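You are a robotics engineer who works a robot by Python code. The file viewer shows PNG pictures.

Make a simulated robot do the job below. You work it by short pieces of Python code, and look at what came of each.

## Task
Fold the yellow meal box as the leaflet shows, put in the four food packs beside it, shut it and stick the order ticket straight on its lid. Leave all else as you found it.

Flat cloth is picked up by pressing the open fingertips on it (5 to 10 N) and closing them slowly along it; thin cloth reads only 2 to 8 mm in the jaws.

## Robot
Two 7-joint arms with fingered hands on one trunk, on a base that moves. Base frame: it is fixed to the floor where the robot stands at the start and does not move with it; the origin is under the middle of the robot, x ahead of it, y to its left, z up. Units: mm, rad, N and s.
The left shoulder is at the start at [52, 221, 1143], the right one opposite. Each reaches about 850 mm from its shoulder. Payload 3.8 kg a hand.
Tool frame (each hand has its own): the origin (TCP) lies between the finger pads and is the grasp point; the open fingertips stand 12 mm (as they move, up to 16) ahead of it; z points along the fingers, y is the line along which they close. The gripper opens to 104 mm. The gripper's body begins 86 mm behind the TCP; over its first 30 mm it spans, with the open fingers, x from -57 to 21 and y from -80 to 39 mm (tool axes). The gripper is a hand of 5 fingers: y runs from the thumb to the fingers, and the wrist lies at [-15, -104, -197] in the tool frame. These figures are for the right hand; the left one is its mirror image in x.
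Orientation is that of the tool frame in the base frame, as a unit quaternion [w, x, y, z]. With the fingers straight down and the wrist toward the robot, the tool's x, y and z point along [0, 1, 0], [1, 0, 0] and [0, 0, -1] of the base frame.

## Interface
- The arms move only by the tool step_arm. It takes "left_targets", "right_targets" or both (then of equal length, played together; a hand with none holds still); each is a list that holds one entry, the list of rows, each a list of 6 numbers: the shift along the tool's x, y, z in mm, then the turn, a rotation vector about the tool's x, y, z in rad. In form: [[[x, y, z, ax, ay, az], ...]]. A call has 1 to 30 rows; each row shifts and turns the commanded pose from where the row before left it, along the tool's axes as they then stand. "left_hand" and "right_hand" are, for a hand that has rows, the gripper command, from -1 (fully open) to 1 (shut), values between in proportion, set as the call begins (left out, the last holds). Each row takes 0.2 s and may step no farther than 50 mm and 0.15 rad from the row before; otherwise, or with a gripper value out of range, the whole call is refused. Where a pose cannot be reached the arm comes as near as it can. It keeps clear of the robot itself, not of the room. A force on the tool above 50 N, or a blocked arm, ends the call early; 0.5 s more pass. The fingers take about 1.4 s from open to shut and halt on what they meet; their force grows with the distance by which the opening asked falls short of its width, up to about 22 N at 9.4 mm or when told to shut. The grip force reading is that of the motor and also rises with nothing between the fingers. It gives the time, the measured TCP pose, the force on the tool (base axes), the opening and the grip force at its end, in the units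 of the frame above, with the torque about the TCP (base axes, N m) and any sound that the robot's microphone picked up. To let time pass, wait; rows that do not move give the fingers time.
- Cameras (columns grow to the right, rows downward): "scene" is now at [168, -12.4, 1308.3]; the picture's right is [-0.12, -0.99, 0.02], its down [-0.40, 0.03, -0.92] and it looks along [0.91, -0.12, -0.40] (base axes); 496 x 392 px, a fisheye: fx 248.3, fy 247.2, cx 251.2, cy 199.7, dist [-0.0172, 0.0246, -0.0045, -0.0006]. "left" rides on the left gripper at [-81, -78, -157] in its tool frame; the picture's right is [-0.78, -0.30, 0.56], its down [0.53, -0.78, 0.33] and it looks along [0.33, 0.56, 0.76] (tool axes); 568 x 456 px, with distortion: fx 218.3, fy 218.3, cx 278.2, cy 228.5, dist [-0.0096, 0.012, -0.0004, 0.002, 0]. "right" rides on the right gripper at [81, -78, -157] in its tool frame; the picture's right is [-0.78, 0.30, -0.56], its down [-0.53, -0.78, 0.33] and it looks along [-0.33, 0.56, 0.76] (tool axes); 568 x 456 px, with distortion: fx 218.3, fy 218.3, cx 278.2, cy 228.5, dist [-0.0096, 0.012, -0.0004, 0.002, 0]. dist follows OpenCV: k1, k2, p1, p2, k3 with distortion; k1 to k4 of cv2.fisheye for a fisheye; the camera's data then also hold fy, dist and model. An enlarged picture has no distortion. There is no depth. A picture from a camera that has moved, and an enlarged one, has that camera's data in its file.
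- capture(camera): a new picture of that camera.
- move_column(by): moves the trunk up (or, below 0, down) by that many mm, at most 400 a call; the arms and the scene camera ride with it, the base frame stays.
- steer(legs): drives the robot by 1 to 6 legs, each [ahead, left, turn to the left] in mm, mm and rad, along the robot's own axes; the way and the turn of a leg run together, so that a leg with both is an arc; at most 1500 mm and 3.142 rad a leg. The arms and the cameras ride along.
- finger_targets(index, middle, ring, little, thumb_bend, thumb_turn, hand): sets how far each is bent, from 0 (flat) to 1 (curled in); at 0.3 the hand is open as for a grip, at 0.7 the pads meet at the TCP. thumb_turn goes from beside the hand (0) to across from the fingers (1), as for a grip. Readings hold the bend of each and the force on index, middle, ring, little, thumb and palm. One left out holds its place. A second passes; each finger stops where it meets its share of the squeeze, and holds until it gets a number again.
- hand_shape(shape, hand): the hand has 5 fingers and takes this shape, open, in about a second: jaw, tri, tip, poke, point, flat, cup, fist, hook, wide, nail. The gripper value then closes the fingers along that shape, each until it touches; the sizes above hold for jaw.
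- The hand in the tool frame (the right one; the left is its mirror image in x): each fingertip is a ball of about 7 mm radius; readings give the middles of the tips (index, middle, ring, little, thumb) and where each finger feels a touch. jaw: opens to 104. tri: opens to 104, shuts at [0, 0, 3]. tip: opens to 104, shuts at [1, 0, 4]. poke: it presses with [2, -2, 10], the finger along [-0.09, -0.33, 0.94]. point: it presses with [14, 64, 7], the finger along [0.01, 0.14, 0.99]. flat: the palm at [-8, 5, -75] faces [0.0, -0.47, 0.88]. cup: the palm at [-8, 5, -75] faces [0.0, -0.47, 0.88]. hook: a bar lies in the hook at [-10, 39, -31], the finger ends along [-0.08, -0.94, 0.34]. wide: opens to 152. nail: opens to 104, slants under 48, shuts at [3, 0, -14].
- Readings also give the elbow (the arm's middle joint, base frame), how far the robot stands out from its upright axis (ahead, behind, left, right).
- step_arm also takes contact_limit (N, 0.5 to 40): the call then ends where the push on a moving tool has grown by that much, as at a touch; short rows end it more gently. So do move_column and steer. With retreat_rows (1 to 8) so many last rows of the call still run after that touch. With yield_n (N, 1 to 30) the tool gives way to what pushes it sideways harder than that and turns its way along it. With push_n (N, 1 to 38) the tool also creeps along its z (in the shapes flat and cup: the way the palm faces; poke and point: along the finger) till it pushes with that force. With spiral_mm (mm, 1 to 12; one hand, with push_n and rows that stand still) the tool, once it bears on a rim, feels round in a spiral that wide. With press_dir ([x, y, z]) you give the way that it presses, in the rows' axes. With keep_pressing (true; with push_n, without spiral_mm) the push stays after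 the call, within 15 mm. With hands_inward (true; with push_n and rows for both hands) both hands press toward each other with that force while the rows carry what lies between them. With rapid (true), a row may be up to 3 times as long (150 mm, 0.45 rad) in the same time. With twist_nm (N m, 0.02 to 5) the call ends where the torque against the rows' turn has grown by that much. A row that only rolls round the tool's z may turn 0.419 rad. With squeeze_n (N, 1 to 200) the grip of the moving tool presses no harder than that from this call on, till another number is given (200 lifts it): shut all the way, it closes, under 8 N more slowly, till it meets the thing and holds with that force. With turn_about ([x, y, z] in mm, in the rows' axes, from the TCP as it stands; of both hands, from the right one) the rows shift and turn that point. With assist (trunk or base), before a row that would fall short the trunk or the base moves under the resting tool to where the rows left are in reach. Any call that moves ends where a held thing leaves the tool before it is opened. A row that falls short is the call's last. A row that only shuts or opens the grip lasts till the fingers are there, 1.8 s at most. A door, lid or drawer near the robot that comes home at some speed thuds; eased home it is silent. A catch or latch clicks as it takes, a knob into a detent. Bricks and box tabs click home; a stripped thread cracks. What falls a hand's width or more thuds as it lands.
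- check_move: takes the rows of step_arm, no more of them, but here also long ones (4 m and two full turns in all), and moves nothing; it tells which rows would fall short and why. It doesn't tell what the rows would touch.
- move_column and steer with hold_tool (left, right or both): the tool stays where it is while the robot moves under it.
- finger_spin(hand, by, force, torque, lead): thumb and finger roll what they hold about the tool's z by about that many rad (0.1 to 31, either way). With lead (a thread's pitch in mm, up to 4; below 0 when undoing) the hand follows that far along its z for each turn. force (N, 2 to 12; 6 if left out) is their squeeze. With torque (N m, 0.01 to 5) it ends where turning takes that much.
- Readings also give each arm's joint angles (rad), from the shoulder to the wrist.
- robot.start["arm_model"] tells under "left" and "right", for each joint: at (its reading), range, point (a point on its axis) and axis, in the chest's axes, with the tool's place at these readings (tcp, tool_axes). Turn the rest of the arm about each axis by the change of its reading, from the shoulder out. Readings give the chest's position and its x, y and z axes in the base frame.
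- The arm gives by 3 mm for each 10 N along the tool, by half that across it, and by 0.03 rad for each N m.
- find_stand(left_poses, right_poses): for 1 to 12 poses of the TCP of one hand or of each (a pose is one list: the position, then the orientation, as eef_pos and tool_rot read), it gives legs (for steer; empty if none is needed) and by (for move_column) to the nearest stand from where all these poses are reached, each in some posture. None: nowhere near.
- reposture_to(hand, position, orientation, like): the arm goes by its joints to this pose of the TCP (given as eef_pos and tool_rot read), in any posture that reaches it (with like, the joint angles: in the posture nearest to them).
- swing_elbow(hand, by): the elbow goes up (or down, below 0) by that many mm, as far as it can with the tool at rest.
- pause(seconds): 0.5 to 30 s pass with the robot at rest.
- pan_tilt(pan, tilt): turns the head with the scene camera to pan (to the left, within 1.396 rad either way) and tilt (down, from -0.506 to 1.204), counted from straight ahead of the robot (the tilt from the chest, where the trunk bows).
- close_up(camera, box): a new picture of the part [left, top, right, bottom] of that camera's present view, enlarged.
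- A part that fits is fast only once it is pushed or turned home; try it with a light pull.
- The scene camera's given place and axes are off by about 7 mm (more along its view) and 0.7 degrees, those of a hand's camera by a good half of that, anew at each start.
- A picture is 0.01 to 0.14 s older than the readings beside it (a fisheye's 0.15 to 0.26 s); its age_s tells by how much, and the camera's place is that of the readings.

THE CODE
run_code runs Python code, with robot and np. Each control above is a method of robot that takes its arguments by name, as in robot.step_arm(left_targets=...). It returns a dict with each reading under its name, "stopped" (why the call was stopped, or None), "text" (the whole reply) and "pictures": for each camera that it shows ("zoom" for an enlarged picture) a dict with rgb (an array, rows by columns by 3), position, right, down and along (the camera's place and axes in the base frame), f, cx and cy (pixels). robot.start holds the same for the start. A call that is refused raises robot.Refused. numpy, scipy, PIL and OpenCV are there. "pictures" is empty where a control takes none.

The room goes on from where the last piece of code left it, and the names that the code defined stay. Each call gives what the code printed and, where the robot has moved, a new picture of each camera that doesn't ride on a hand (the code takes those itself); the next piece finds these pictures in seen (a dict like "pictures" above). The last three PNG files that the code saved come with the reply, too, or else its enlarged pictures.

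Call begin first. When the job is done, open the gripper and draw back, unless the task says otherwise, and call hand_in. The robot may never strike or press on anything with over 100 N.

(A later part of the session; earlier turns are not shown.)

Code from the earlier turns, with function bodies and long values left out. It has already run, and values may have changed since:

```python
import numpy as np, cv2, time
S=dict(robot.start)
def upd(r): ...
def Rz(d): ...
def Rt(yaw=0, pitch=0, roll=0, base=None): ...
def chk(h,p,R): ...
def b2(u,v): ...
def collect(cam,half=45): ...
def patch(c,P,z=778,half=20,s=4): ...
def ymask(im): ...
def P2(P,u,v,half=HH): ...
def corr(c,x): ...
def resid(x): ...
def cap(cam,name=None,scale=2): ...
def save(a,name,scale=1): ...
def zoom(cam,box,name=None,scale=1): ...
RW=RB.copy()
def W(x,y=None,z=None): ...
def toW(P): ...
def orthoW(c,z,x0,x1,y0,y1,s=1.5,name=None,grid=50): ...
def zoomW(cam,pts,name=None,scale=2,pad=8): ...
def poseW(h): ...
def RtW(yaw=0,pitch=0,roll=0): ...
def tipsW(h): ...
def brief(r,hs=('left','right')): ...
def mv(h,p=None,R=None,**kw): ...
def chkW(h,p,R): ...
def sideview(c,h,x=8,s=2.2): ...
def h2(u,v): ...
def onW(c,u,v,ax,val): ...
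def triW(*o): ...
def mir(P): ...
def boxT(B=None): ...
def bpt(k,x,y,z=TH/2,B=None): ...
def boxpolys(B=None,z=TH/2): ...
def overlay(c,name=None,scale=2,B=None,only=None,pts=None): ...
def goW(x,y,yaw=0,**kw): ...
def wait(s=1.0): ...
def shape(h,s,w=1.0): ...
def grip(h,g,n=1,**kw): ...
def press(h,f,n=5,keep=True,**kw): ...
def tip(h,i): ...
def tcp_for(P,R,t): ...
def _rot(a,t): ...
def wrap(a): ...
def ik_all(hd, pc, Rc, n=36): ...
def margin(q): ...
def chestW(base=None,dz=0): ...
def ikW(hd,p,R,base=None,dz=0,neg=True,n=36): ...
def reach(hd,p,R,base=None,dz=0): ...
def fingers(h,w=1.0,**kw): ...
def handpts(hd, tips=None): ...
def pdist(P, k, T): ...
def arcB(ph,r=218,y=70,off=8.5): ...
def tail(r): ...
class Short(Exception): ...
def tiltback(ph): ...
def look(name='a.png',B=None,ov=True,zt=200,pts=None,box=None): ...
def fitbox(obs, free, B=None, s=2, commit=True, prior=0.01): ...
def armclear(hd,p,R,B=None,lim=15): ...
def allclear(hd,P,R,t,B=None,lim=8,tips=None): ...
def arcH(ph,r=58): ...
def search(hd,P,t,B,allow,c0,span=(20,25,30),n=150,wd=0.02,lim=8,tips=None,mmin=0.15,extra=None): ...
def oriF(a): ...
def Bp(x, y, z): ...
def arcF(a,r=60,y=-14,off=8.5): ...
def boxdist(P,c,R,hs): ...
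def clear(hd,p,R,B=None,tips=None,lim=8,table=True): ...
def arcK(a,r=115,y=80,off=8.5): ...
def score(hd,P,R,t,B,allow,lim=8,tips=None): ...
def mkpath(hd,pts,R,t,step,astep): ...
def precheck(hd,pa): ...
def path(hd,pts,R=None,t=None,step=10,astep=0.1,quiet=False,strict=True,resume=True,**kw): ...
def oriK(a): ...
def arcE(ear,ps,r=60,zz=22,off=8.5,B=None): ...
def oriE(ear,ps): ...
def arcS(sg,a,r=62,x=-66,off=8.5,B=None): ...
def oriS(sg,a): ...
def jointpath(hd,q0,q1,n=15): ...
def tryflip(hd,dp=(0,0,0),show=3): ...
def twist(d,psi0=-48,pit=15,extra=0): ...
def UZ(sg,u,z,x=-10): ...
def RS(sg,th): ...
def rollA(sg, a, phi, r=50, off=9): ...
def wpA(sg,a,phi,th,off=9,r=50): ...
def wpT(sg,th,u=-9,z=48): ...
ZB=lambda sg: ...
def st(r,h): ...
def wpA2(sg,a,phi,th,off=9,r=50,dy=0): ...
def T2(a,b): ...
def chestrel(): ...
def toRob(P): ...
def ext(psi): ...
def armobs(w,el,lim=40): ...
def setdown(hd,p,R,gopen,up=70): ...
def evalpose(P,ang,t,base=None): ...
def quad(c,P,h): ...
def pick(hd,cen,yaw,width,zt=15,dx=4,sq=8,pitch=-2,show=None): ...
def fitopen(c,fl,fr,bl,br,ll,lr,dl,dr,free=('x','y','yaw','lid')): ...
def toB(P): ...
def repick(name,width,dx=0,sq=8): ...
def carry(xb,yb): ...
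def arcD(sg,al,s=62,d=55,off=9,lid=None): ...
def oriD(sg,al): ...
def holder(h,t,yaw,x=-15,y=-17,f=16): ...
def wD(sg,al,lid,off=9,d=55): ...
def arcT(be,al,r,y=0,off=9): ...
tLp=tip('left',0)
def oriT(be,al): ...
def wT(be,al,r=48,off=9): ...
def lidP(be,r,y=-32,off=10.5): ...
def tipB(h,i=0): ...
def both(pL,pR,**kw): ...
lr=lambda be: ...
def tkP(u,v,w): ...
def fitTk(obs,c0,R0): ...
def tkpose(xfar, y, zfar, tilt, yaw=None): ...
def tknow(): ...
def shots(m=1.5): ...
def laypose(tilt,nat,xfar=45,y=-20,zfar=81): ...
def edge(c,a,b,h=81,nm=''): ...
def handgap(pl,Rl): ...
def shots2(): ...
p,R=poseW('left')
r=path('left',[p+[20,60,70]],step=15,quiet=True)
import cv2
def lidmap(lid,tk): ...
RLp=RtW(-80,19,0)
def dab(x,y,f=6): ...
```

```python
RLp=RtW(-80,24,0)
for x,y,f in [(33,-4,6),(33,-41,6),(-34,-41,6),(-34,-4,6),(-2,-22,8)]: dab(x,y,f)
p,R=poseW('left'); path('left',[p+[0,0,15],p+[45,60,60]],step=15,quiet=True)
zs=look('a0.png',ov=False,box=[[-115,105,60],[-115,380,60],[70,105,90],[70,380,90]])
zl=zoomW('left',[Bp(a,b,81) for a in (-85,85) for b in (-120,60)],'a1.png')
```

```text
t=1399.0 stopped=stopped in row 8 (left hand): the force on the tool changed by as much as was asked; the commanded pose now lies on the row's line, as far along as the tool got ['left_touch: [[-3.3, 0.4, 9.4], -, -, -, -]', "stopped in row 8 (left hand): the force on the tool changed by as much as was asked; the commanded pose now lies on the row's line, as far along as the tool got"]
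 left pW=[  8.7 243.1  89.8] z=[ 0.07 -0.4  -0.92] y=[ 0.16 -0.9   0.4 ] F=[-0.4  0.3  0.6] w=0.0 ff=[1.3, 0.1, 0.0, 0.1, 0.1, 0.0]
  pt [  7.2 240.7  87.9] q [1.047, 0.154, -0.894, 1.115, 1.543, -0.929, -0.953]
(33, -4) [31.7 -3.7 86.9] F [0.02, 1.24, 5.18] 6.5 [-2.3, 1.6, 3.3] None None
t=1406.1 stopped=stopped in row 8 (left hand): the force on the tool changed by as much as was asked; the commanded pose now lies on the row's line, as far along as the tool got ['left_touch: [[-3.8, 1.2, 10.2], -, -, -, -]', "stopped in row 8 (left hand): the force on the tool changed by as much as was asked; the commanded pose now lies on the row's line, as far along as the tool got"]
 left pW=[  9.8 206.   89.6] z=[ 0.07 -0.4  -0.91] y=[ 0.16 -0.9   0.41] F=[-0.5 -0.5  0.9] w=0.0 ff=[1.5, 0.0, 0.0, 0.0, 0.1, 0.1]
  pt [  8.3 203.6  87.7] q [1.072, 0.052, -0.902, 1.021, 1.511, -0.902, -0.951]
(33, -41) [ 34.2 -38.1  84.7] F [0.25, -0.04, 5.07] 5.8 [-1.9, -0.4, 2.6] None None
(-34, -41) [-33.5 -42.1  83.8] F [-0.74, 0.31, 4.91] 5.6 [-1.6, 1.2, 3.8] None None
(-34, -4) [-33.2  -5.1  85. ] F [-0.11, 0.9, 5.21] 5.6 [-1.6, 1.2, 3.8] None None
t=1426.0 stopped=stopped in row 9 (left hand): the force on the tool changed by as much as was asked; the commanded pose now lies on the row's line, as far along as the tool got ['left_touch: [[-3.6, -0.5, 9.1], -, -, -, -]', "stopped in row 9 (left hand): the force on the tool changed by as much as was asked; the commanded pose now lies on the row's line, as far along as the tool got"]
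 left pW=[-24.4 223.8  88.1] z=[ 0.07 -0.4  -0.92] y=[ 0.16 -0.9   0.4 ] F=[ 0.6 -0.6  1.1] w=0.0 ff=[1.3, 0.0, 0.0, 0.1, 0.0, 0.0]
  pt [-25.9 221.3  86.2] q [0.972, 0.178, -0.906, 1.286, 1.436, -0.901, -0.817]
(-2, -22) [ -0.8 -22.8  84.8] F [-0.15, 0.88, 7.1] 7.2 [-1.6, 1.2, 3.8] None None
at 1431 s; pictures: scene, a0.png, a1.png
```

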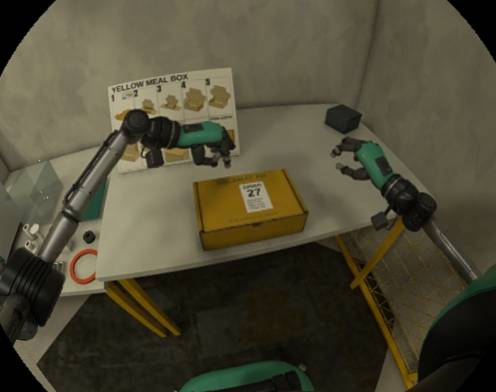

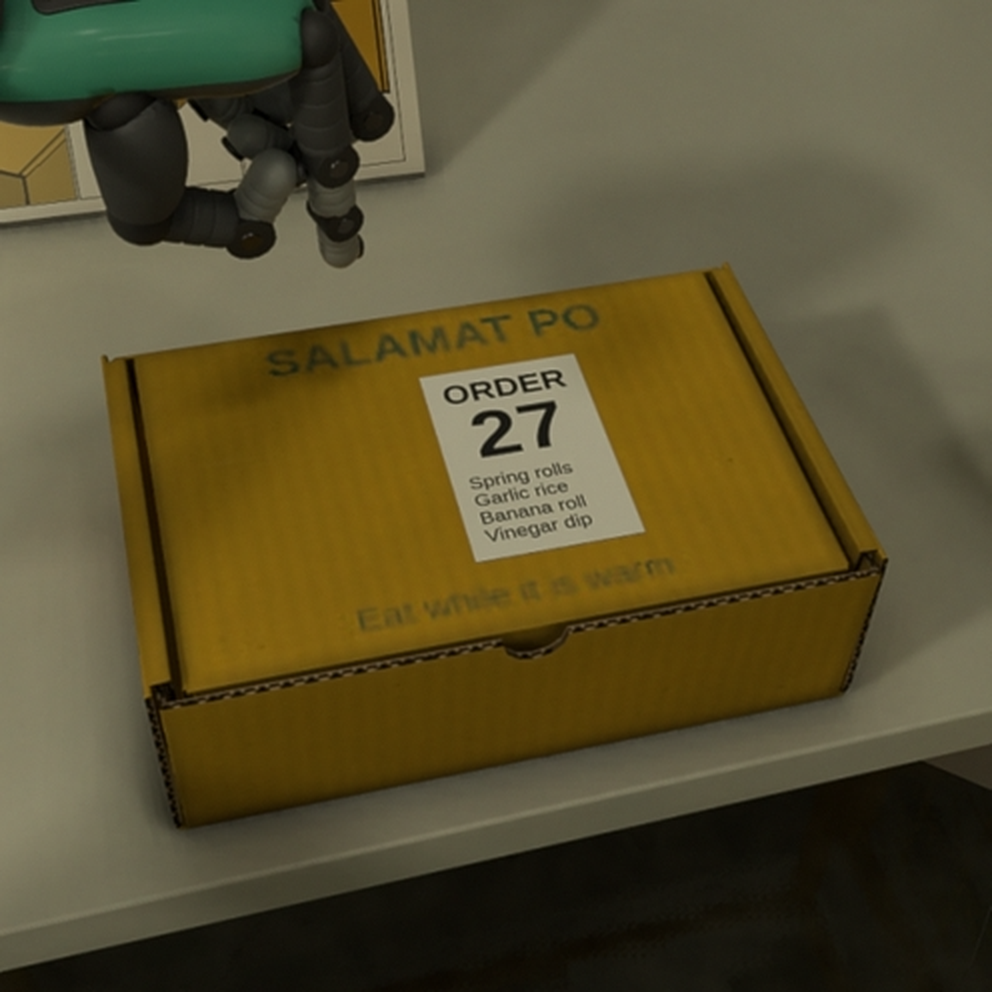

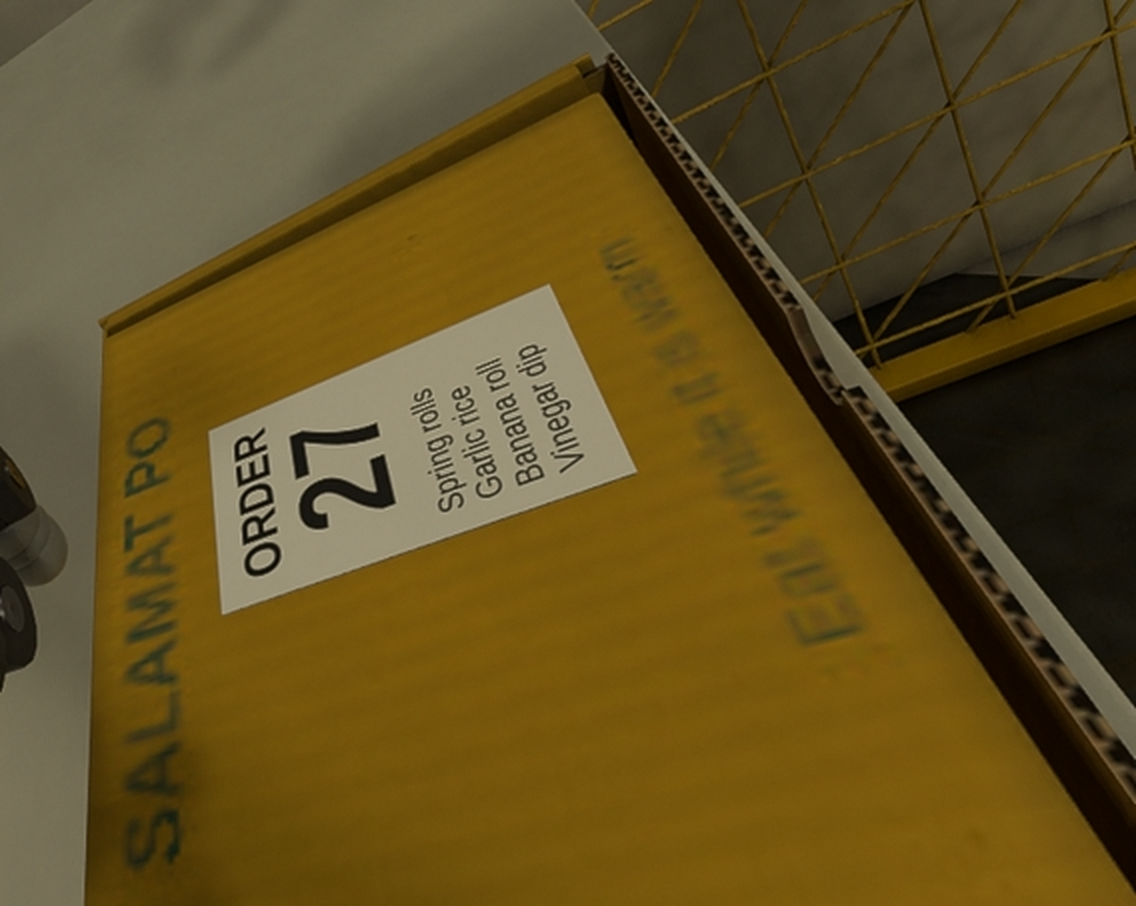

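```python
lidmap([(134,358),(704,271),(850,565),(186,693)],[(419,378),(573,353),(645,531),(476,561)])
z_before=zs
P=Bp(-4,-20,81+7.5)
path('left',[(P+[0,0,30],RLp),(P+[0,0,5],RLp)],t=tLp,step=15,quiet=True)
r=upd(robot.step_arm(left_targets=[[[0]*6]*10],push_n=2)); print(tipB('left'),S['left_mean force'],S['left_finger forces'][0])
p,R=poseW('left'); d=R.T@np.array([0.5,0,0])
r=upd(robot.step_arm(left_targets=[[[float(d[0]),float(d[1]),float(d[2]),0,0,0]]*8+[[0]*6]*3],push_n=2)); print(tipB('left'),(RW.T@np.array(S['left_mean force'])).round(2),S['left_finger forces'][0])
p,R=poseW('left'); path('left',[p+[0,0,6]],step=2,quiet=True); path('left',[p+[0,0,25],p+[40,60,70]],step=15,quiet=True)
zs=look('a0.png',ov=False,box=[[-115,105,60],[-115,380,60],[70,105,90],[70,380,90]])
```

```text
centre [ -1.6 -18.6] size 90.9 59.7 angle 0.09 -0.13
[ -3.9 -19.9  85.8] [-0.16, -0.06, 0.11] 0.9
[ -1. -20.  85.] [-0.91 -0.29  1.76] 1.1
at 1441 s; pictures: scene, a0.png
```

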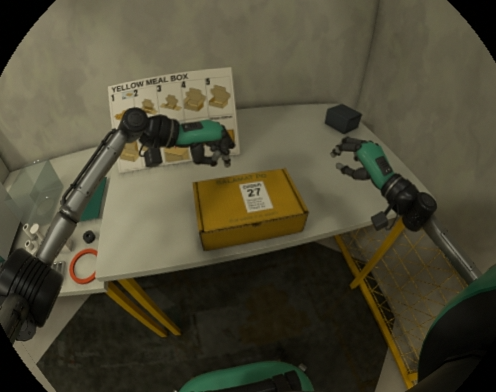

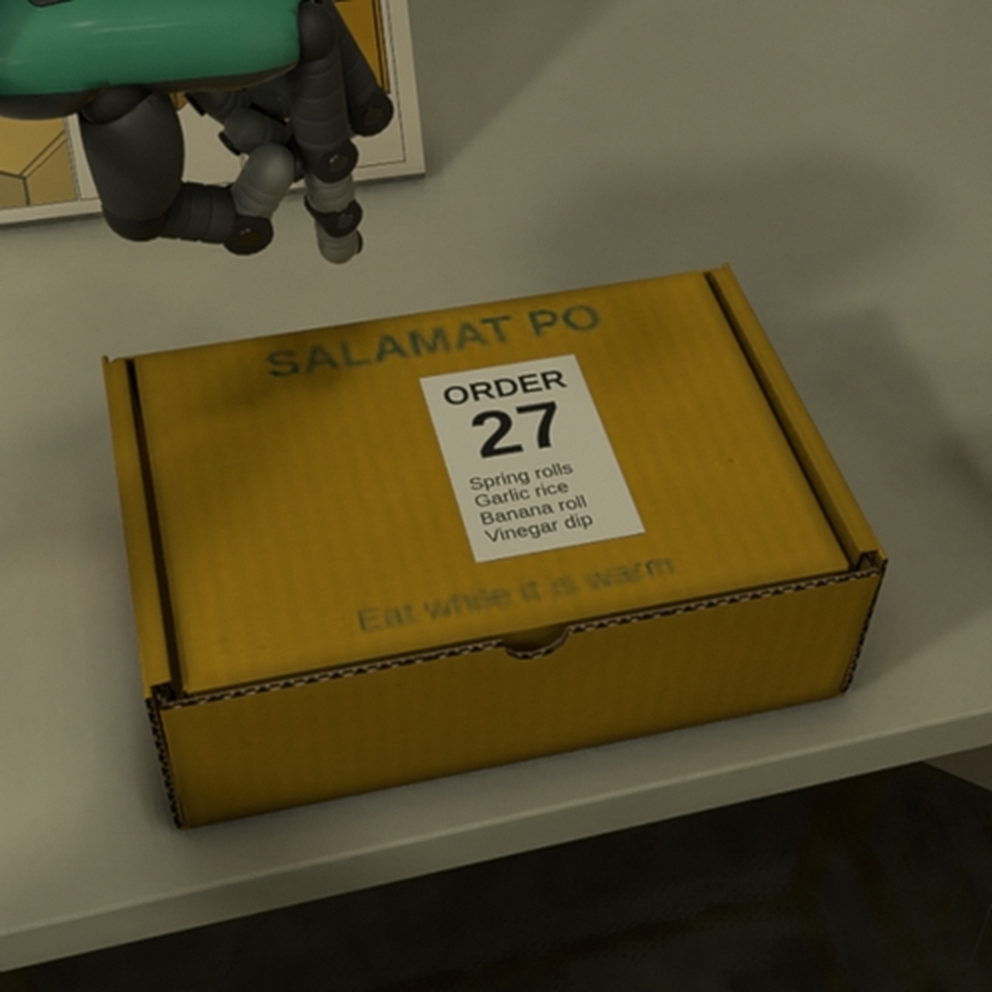

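```python
p,R=poseW('left'); path('left',[(np.array([-10,430,190.]),RtW(-45,22,0))],step=20,quiet=True)
grip('right',-1,6); wait(1.0); T=np.array(S['right_fingertips']); print(T)
tF=(T[0]+T[1])/2; RF=RtW(0.3,32,0); PF=Bp(-6,-19,88)
print(clear('right',PF-RF@tF,RF,lim=20),toB(PF-RF@tF+RF@T[4]),reach('right',PF-RF@tF,RF))
pts=[(PF+[-20,-80,100],RF),(PF+[0,0,80],RF),(PF+[0,0,6],RF)]
print(precheck('right',mkpath('right',pts,None,tF,15,0.1)))
for P_,R_ in mkpath('right',pts,None,tF,25,0.2): 
    o=clear('right',P_,R_,lim=10)
    if o: print(P_.round(),o)
```

```text
[[  8.3  58.4   3.4]
 [ -7.6  58.7   4.4]
 [-25.6  -6.4 -54.6]
 [-35.7  -9.7 -62.5]
 [  0.8 -60.9   1.7]]
{'front/f2d': 14, 'front/f3p': 18, 'front/f3d': 17, 'front/thd': 19, 'lid/f0d': 1, 'lid/f1d': 0, 'lid/f2p': 9, 'lid/f2d': 9, 'lid/f3p': 16, 'lid/f3d': 16, 'tuck/f2p': 16, 'tuck/f2d': 13, 'tuck/f3p': 16, 'tuck/f3d': 16} [-108.465  -18.55    26.567] D=321 wrist=[-275.  208.  172.] m=0.26 q=[-0.23 -0.05 -0.2   2.25 -0.3  -0.71  0.18] el=[-592.  163.   92.]
right hand would fall short: row 8, 9, 10, 11, 12, 13, 14 (row 8: joint 4, 5 at its end (1 is at the shoulder); short by 5.0 mm and 0.017 rad; another posture of the arm reaches the last pose; with assist the robot looks for a place from which the rows are in reach)
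[-82. 224.  66.] {'lid/f0d': 7, 'lid/f1d': 6}
at 1447 s; pictures: scene
```

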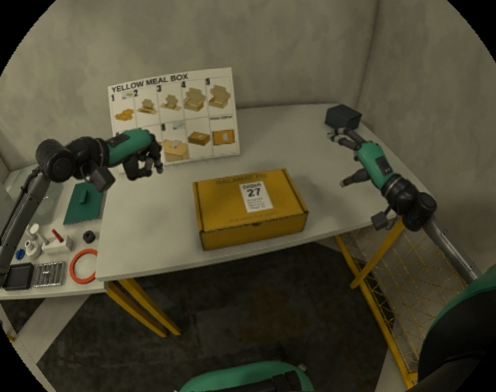

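```python
goW(-625,350,0)
RF=RtW(0.3,30,0)
pts=[(PF+[0,-80,90],RF),(PF+[0,0,70],RF),(PF+[0,0,6],RF)]
for P_,R_ in mkpath('right',pts,None,tF,25,0.2): 
    o=clear('right',P_,R_,lim=10)
    if o: print(P_.round(),o)
r=path('right',pts,t=tF,step=12,quiet=True); st(r,'right'); print(tipB('right',0),tipB('right',1),tipB('right',4))
zl=zoomW('left',[Bp(a,b,81) for a in (-85,85) for b in (-90,60)],'a1.png')
zr=zoomW('right',[Bp(a,b,81) for a in (-85,85) for b in (-90,60)],'a2.png')
```

```text
base [-627.9  348.6] -0.1 None []
[-83. 224.  68.] {'lid/f0d': 7, 'lid/f1d': 6}
t=1455.1 F [ 0.4 -0.3 -0.2] ff [0.0, 0.0, 0.1, 0.0, 0.0, 0.1] y [58.4, 58.7, -6.4, -9.7, -60.9] None []
[ -7.2 -10.1  94.8] [ -6.4 -26.   94. ] [-111.2  -17.8   36.4]
at 1455 s; pictures: scene, a1.png, a2.png
```

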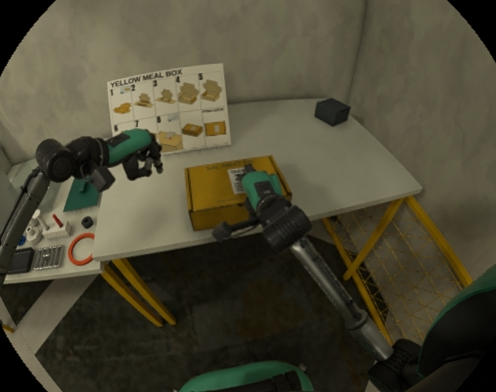

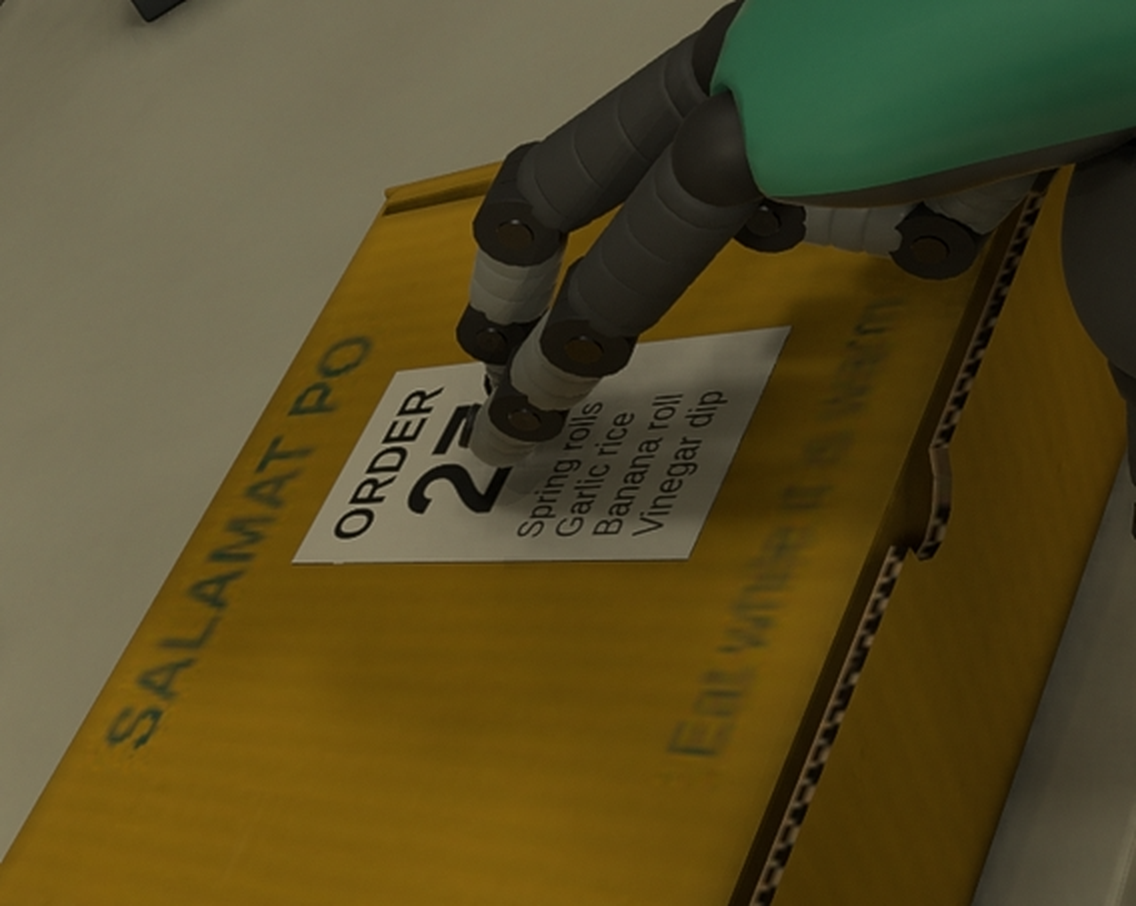

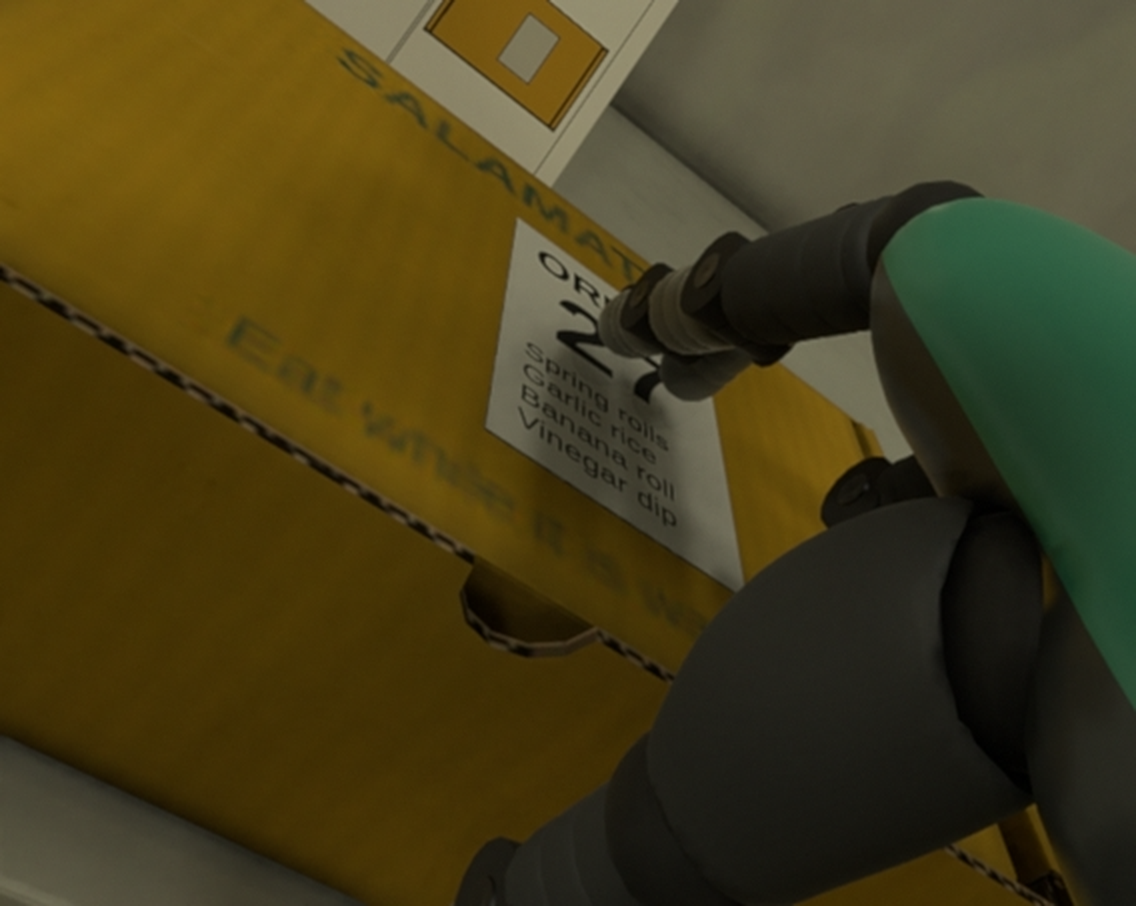

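```python
zl0=zl
p,R=poseW('right')
for i in range(4,16):
    r=path('right',[p+[0,0,-i]],step=2,quiet=True); ff=S['right_finger forces']; print(i,tipB('right',0),tipB('right',1),ff)
    if ff[0]+ff[1]>2.2 or max(ff[2:])>0.8: break
q=p+[0,0,-i]
for dx in (2,4):
    r=path('right',[q+[dx,0,0]],step=0.7,quiet=True); upd(robot.pause(seconds=0.6)); print(dx,tipB('right',0),tipB('right',1),S['right_finger forces'],(RW.T@np.array(S['right_mean force'])).round(2))
zl=zoomW('left',[Bp(a,b,81) for a in (-85,85) for b in (-90,60)],'a1.png')
```

```text
4 [ -5.8 -11.   91.8] [ -4.9 -26.9  91. ] [0.1, 0.0, 0.0, 0.1, 0.0, 0.0]
5 [ -8.7 -10.3  89.3] [ -7.9 -26.2  88.5] [0.1, 0.0, 0.0, 0.0, 0.0, 0.0]
6 [ -7.4 -11.4  88.4] [ -6.6 -27.3  87.6] [0.0, 0.0, 0.0, 0.0, 0.0, 0.0]
7 [ -7.  -10.3  87.6] [ -6.1 -26.2  86.8] [0.1, 0.0, 0.1, 0.1, 0.0, 0.0]
8 [ -6.8 -10.3  87.2] [ -5.9 -26.2  86.4] [0.0, 0.1, 0.0, 0.1, 0.0, 0.0]
9 [ -7.9 -10.1  86.8] [ -6.1 -25.8  87.2] [0.0, 0.3, 0.0, 0.0, 0.0, 0.1]
10 [-7.  -8.4 85.8] [ -5.9 -26.4  84.4] [0.5, 1.1, 0.0, 0.0, 0.1, 0.0]
11 [-6.4 -8.7 86.7] [ -5.2 -26.7  85.3] [0.9, 1.8, 0.1, 0.1, 0.0, 0.0]
2 [-6.9 -7.9 84.1] [ -4.6 -25.5  84.3] [2.6, 2.8, 0.0, 0.1, 0.0, 0.1] [-1.02  1.59  5.71]
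4 [ -4.8 -10.7  85.8] [ -3.3 -28.7  84. ] [0.8, 4.9, 0.1, 0.1, 0.0, 0.1] [-2.57  1.45  5.7 ]
at 1463 s; pictures: scene, a1.png
```

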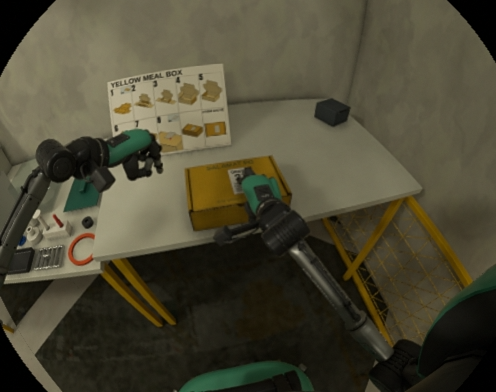

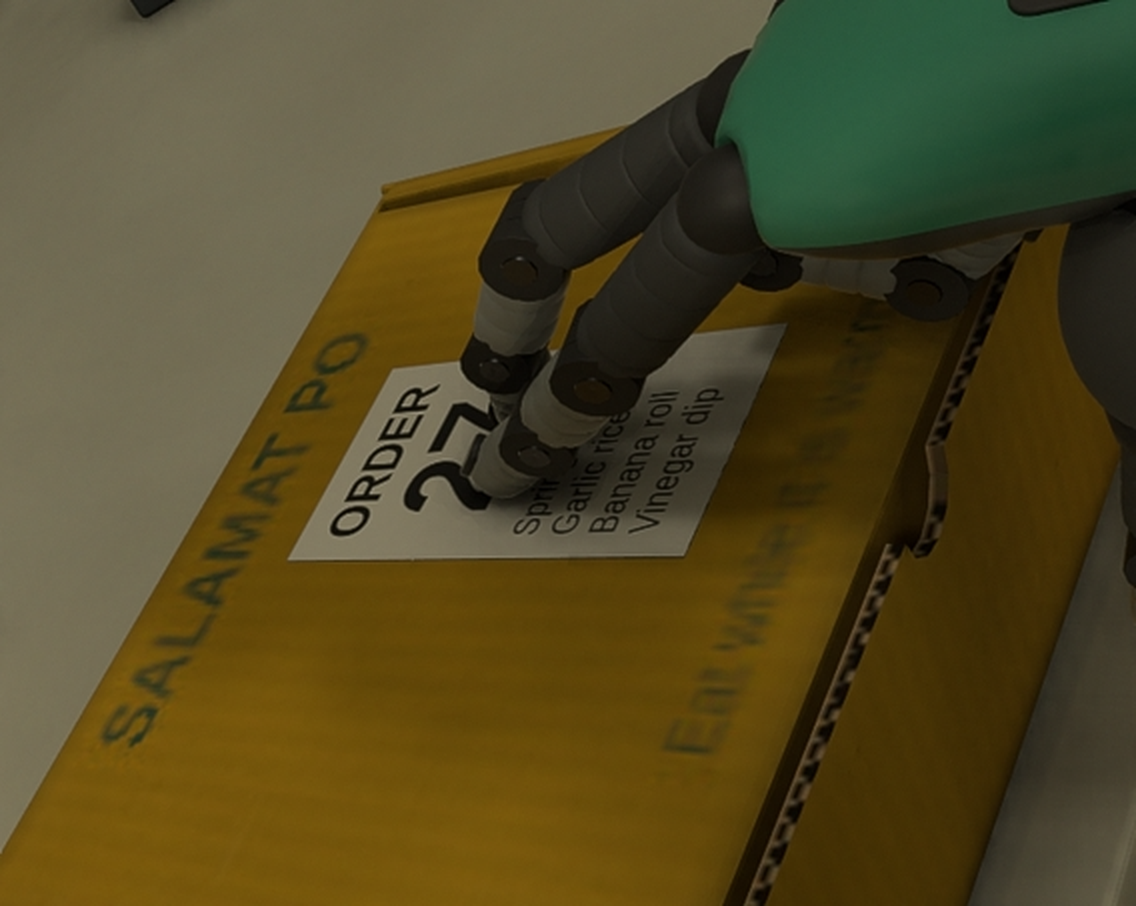

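```python
for dx,dz in [(4.5,0.7),(5,1.3),(5.5,1.8),(6.5,2.2),(7.5,2.5),(8.5,2.8)]:
    r=path('right',[q+[dx,0,dz]],step=0.7,quiet=True); upd(robot.pause(seconds=0.8)); F=RW.T@np.array(S['right_mean force']); print(dx,dz,S['right_finger forces'][:2],F.round(2),round(np.linalg.norm(F[:2])/max(F[2],0.1),2))
r=path('right',[q+[8,0,12]],step=2,quiet=True)
r=path('right',[q+[0,0,90],(q+[0,-190,110],RtW(10,40,0))],step=15,quiet=True)
zs=look('a0.png',ov=False,box=[[-115,105,60],[-115,380,60],[70,105,90],[70,380,90]])
zl=zoomW('left',[Bp(a,b,81) for a in (-85,85) for b in (-90,60)],'a1.png')
```

```text
4.5 0.7 [0.6, 3.8] [-1.71 -0.05  4.81] 0.36
5 1.3 [6.6, 0.6] [ 0.69 -0.83  6.65] 0.16
5.5 1.8 [6.0, 0.3] [ 1.81 -0.84  6.39] 0.31
6.5 2.2 [6.5, 0.7] [ 1.55 -0.76  7.01] 0.25
7.5 2.5 [7.3, 0.0] [0.25 0.24 6.7 ] 0.05
8.5 2.8 [7.3, 0.0] [-2.25  1.29  7.09] 0.37
at 1480 s; pictures: scene, a0.png, a1.png
```

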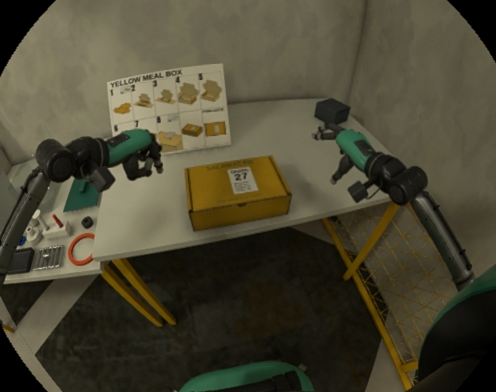

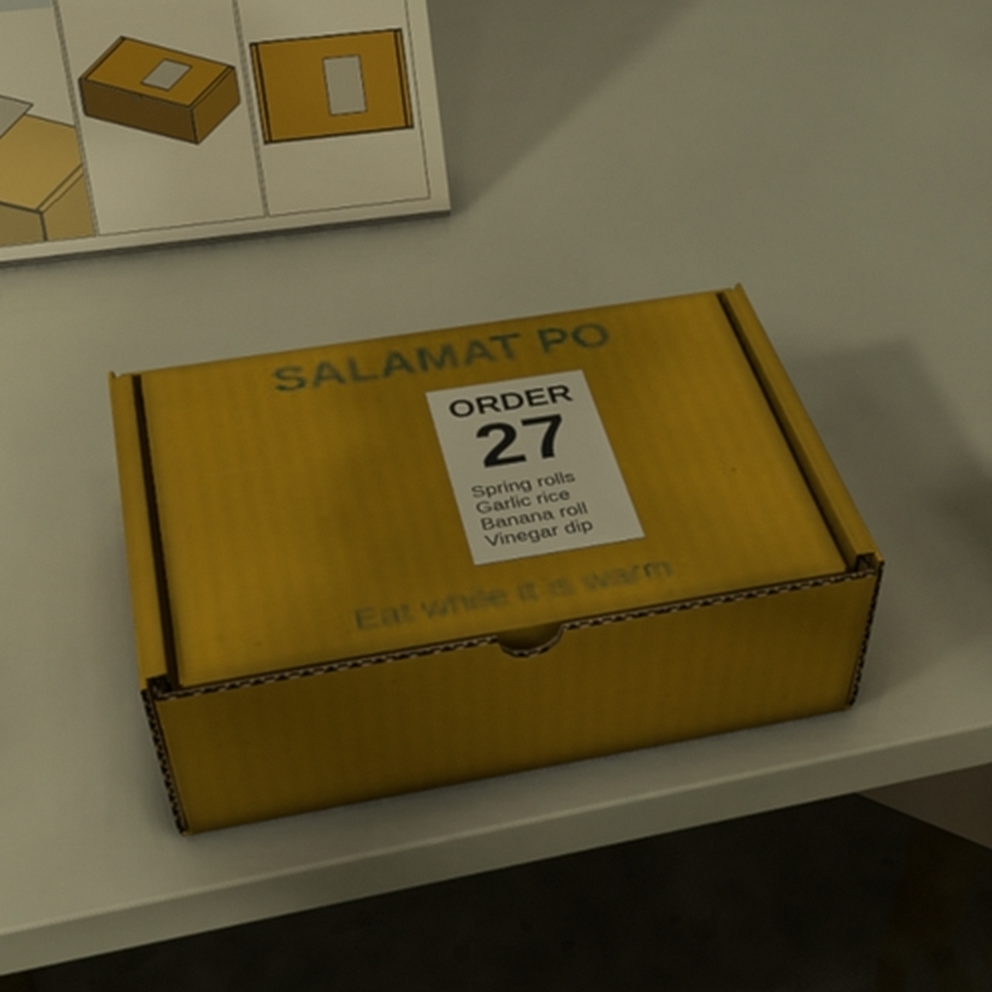

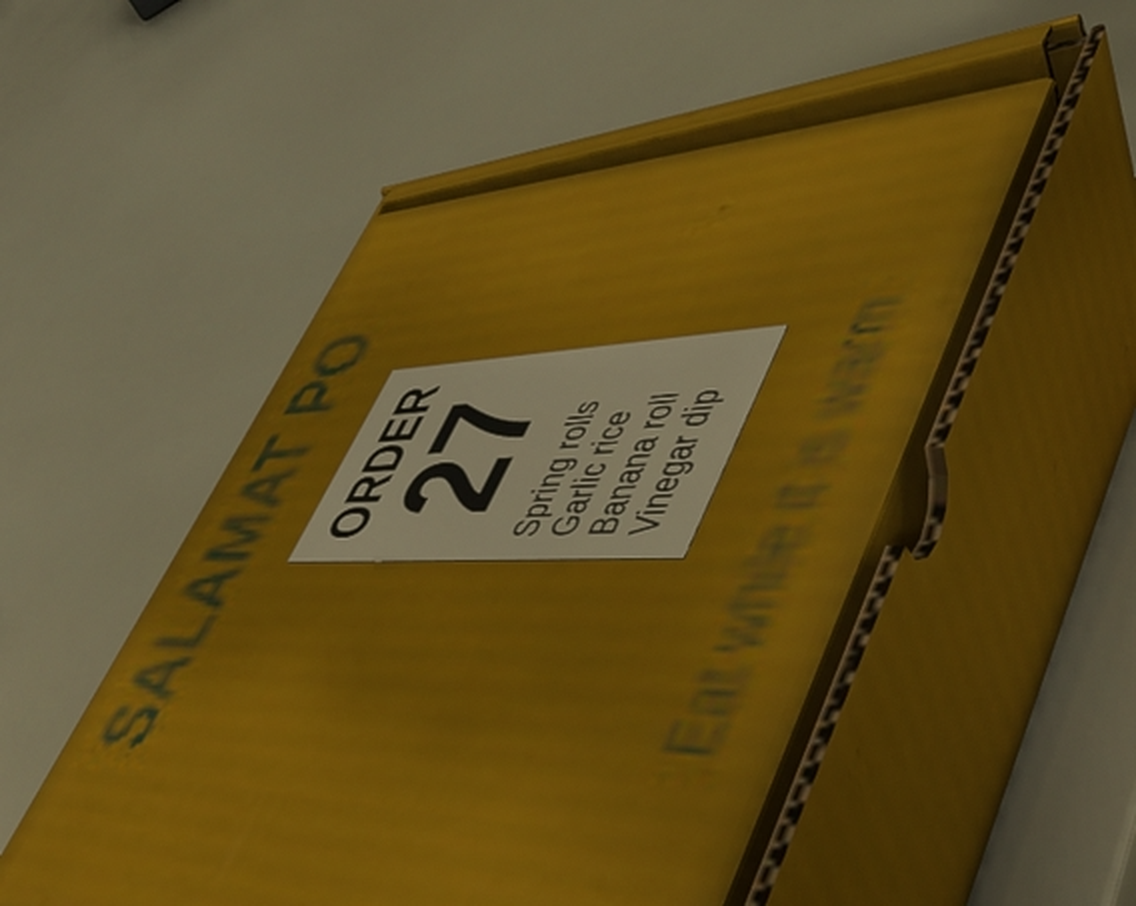

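```python
lidmap([(143,376),(716,293),(845,569),(181,685)],[(426,392),(582,369),(645,536),(474,564)])
PF=Bp(-4,-19,88)
r=path('right',[(PF+[0,-80,90],RF),(PF+[0,0,70],RF),(PF+[0,0,3],RF)],t=tF,step=12,quiet=True)
zA=zoomW('left',[Bp(a,b,81) for a in (-85,85) for b in (-90,60)])
def raw(dW,n=1,still=3):
    p,R=poseW('right'); d=[float(v) for v in R.T@np.array(dW,float)/n]
    upd(robot.step_arm(right_targets=[[d+[0,0,0]]*n+[[0]*6]*still])); F=RW.T@np.array(S['right_mean force']); ff=S['right_finger forces']
    print(dW,ff[:2],F.round(2),round(np.linalg.norm(F[:2])/max(F[2],0.1),2)); return F,ff
for i in range(12):
    F,ff=raw([0,0,-0.7])
    if ff[0]+ff[1]>0.9: break
for i in range(6): raw([1.2,0,0],2,5)
zl=zoomW('left',[Bp(a,b,81) for a in (-85,85) for b in (-90,60)],'a1.png')
```

```text
centre [ -1.  -19.6] size 91.7 60.1 angle 0.09 -0.28
[0, 0, -0.7] [0.0, 0.1] [-0.15 -0.02  0.01] 1.5
[0, 0, -0.7] [0.0, 0.0] [ 0.08  0.32 -0.14] 3.27
[0, 0, -0.7] [0.0, 0.1] [0.08 0.29 0.43] 0.69
[0, 0, -0.7] [0.1, 0.0] [-0.17  0.   -0.08] 1.73
[0, 0, -0.7] [0.1, 0.0] [ 0.29 -0.03  0.03] 2.89
[0, 0, -0.7] [0.1, 0.3] [-0.2   0.13  0.48] 0.5
[0, 0, -0.7] [0.1, 0.5] [-0.3   0.42  0.54] 0.95
[0, 0, -0.7] [0.2, 1.5] [ 0.   -0.01  1.56] 0.01
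[1.2, 0, 0] [0.1, 1.3] [-0.34  0.3   1.27] 0.36
[1.2, 0, 0] [0.1, 1.4] [-0.67  0.13  1.17] 0.58
[1.2, 0, 0] [0.0, 1.0] [-0.5   0.    0.91] 0.55
[1.2, 0, 0] [0.5, 1.3] [-0.86 -0.21  1.9 ] 0.46
[1.2, 0, 0] [0.1, 1.3] [-0.88 -0.22  1.69] 0.53
[1.2, 0, 0] [0.1, 1.0] [-0.63 -0.36  1.01] 0.72
at 1502 s; pictures: scene, a1.png
```

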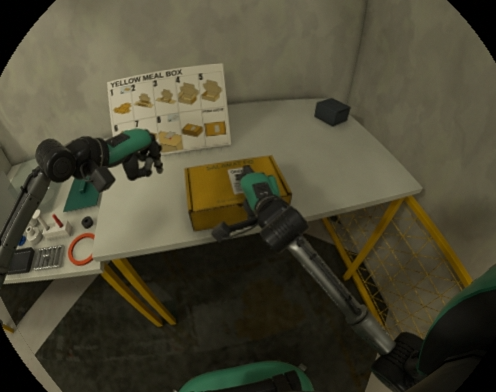

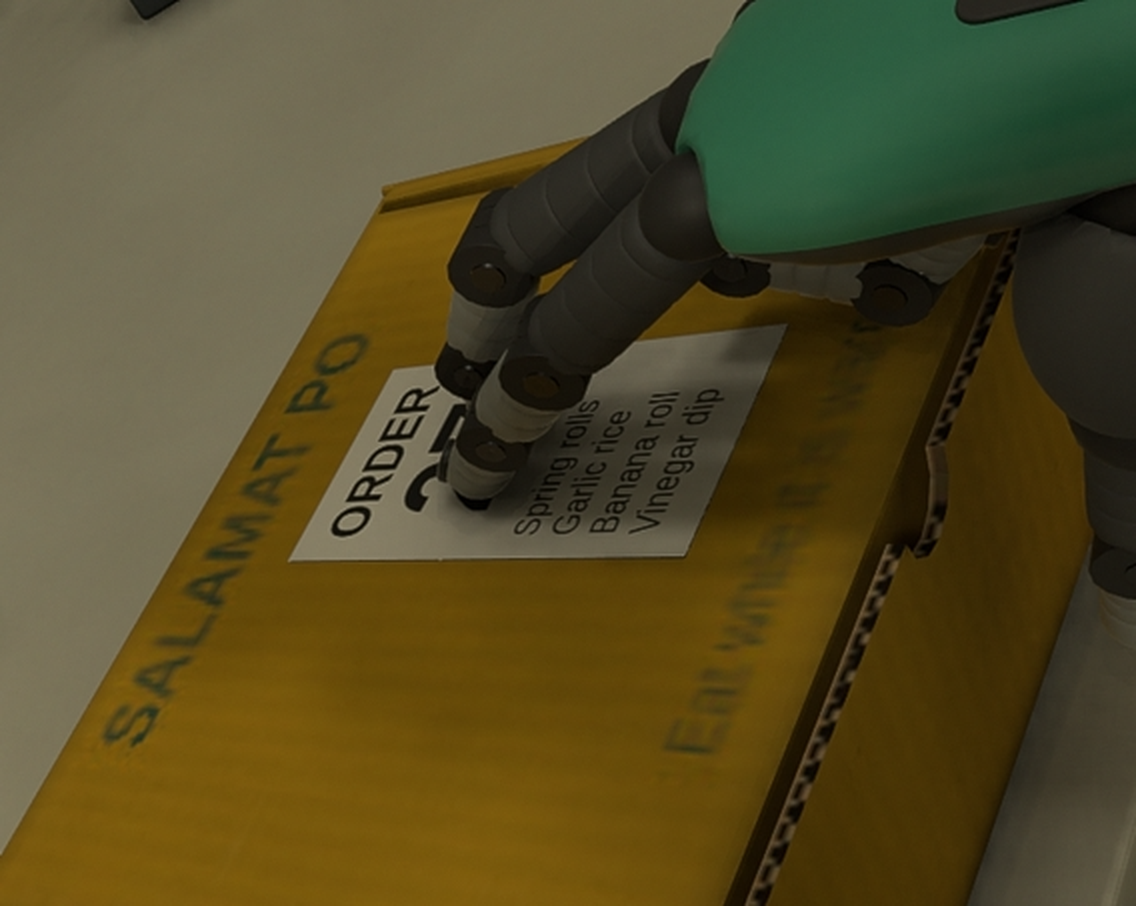

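```python
raw([0,0,4],2,3); raw([-5,0,0],2,3); raw([0,0,-3.5],3,3)
p,R=poseW('right')
r=upd(robot.step_arm(right_targets=[[[0]*6]*16],push_n=10,press_dir=[float(v) for v in R.T@np.array([0,0,-1.])])); print(S['right_finger forces'],(RW.T@np.array(S['right_mean force'])).round(1),tipB('right',0),tipB('right',1),r.get('heard'),r['stopped'])
p,R=poseW('right')
r=path('right',[p+[0,0,14]],step=2,quiet=True)
r=path('right',[p+[0,0,95],(p+[0,-190,115],RtW(10,40,0))],step=15,quiet=True)
wait(3)
zs=look('a0.png',ov=False,box=[[-115,105,60],[-115,380,60],[70,105,90],[70,380,90]])
zl=zoomW('left',[Bp(a,b,c) for a in (-85,85) for b in (-125,125) for c in (0,81)],'a1.png')
zr=zoomW('right',[Bp(a,b,c) for a in (-85,85) for b in (-125,125) for c in (0,81)],'a2.png')
```

```text
[0, 0, 4] [0.0, 0.0] [-0.16  0.07 -0.23] 1.75
[-5, 0, 0] [0.0, 0.1] [-0.01  0.18  0.04] 1.81
[0, 0, -3.5] [0.0, 0.6] [-0.05 -0.23  0.95] 0.25
[3.3, 6.3, 0.0, 0.0, 0.0, 0.0] [-0.5 -0.6  8.7] [-5.1 -9.5 85.1] [ -2.5 -27.1  85. ] None None
at 1519 s; pictures: scene, a0.png, a1.png, a2.png
```

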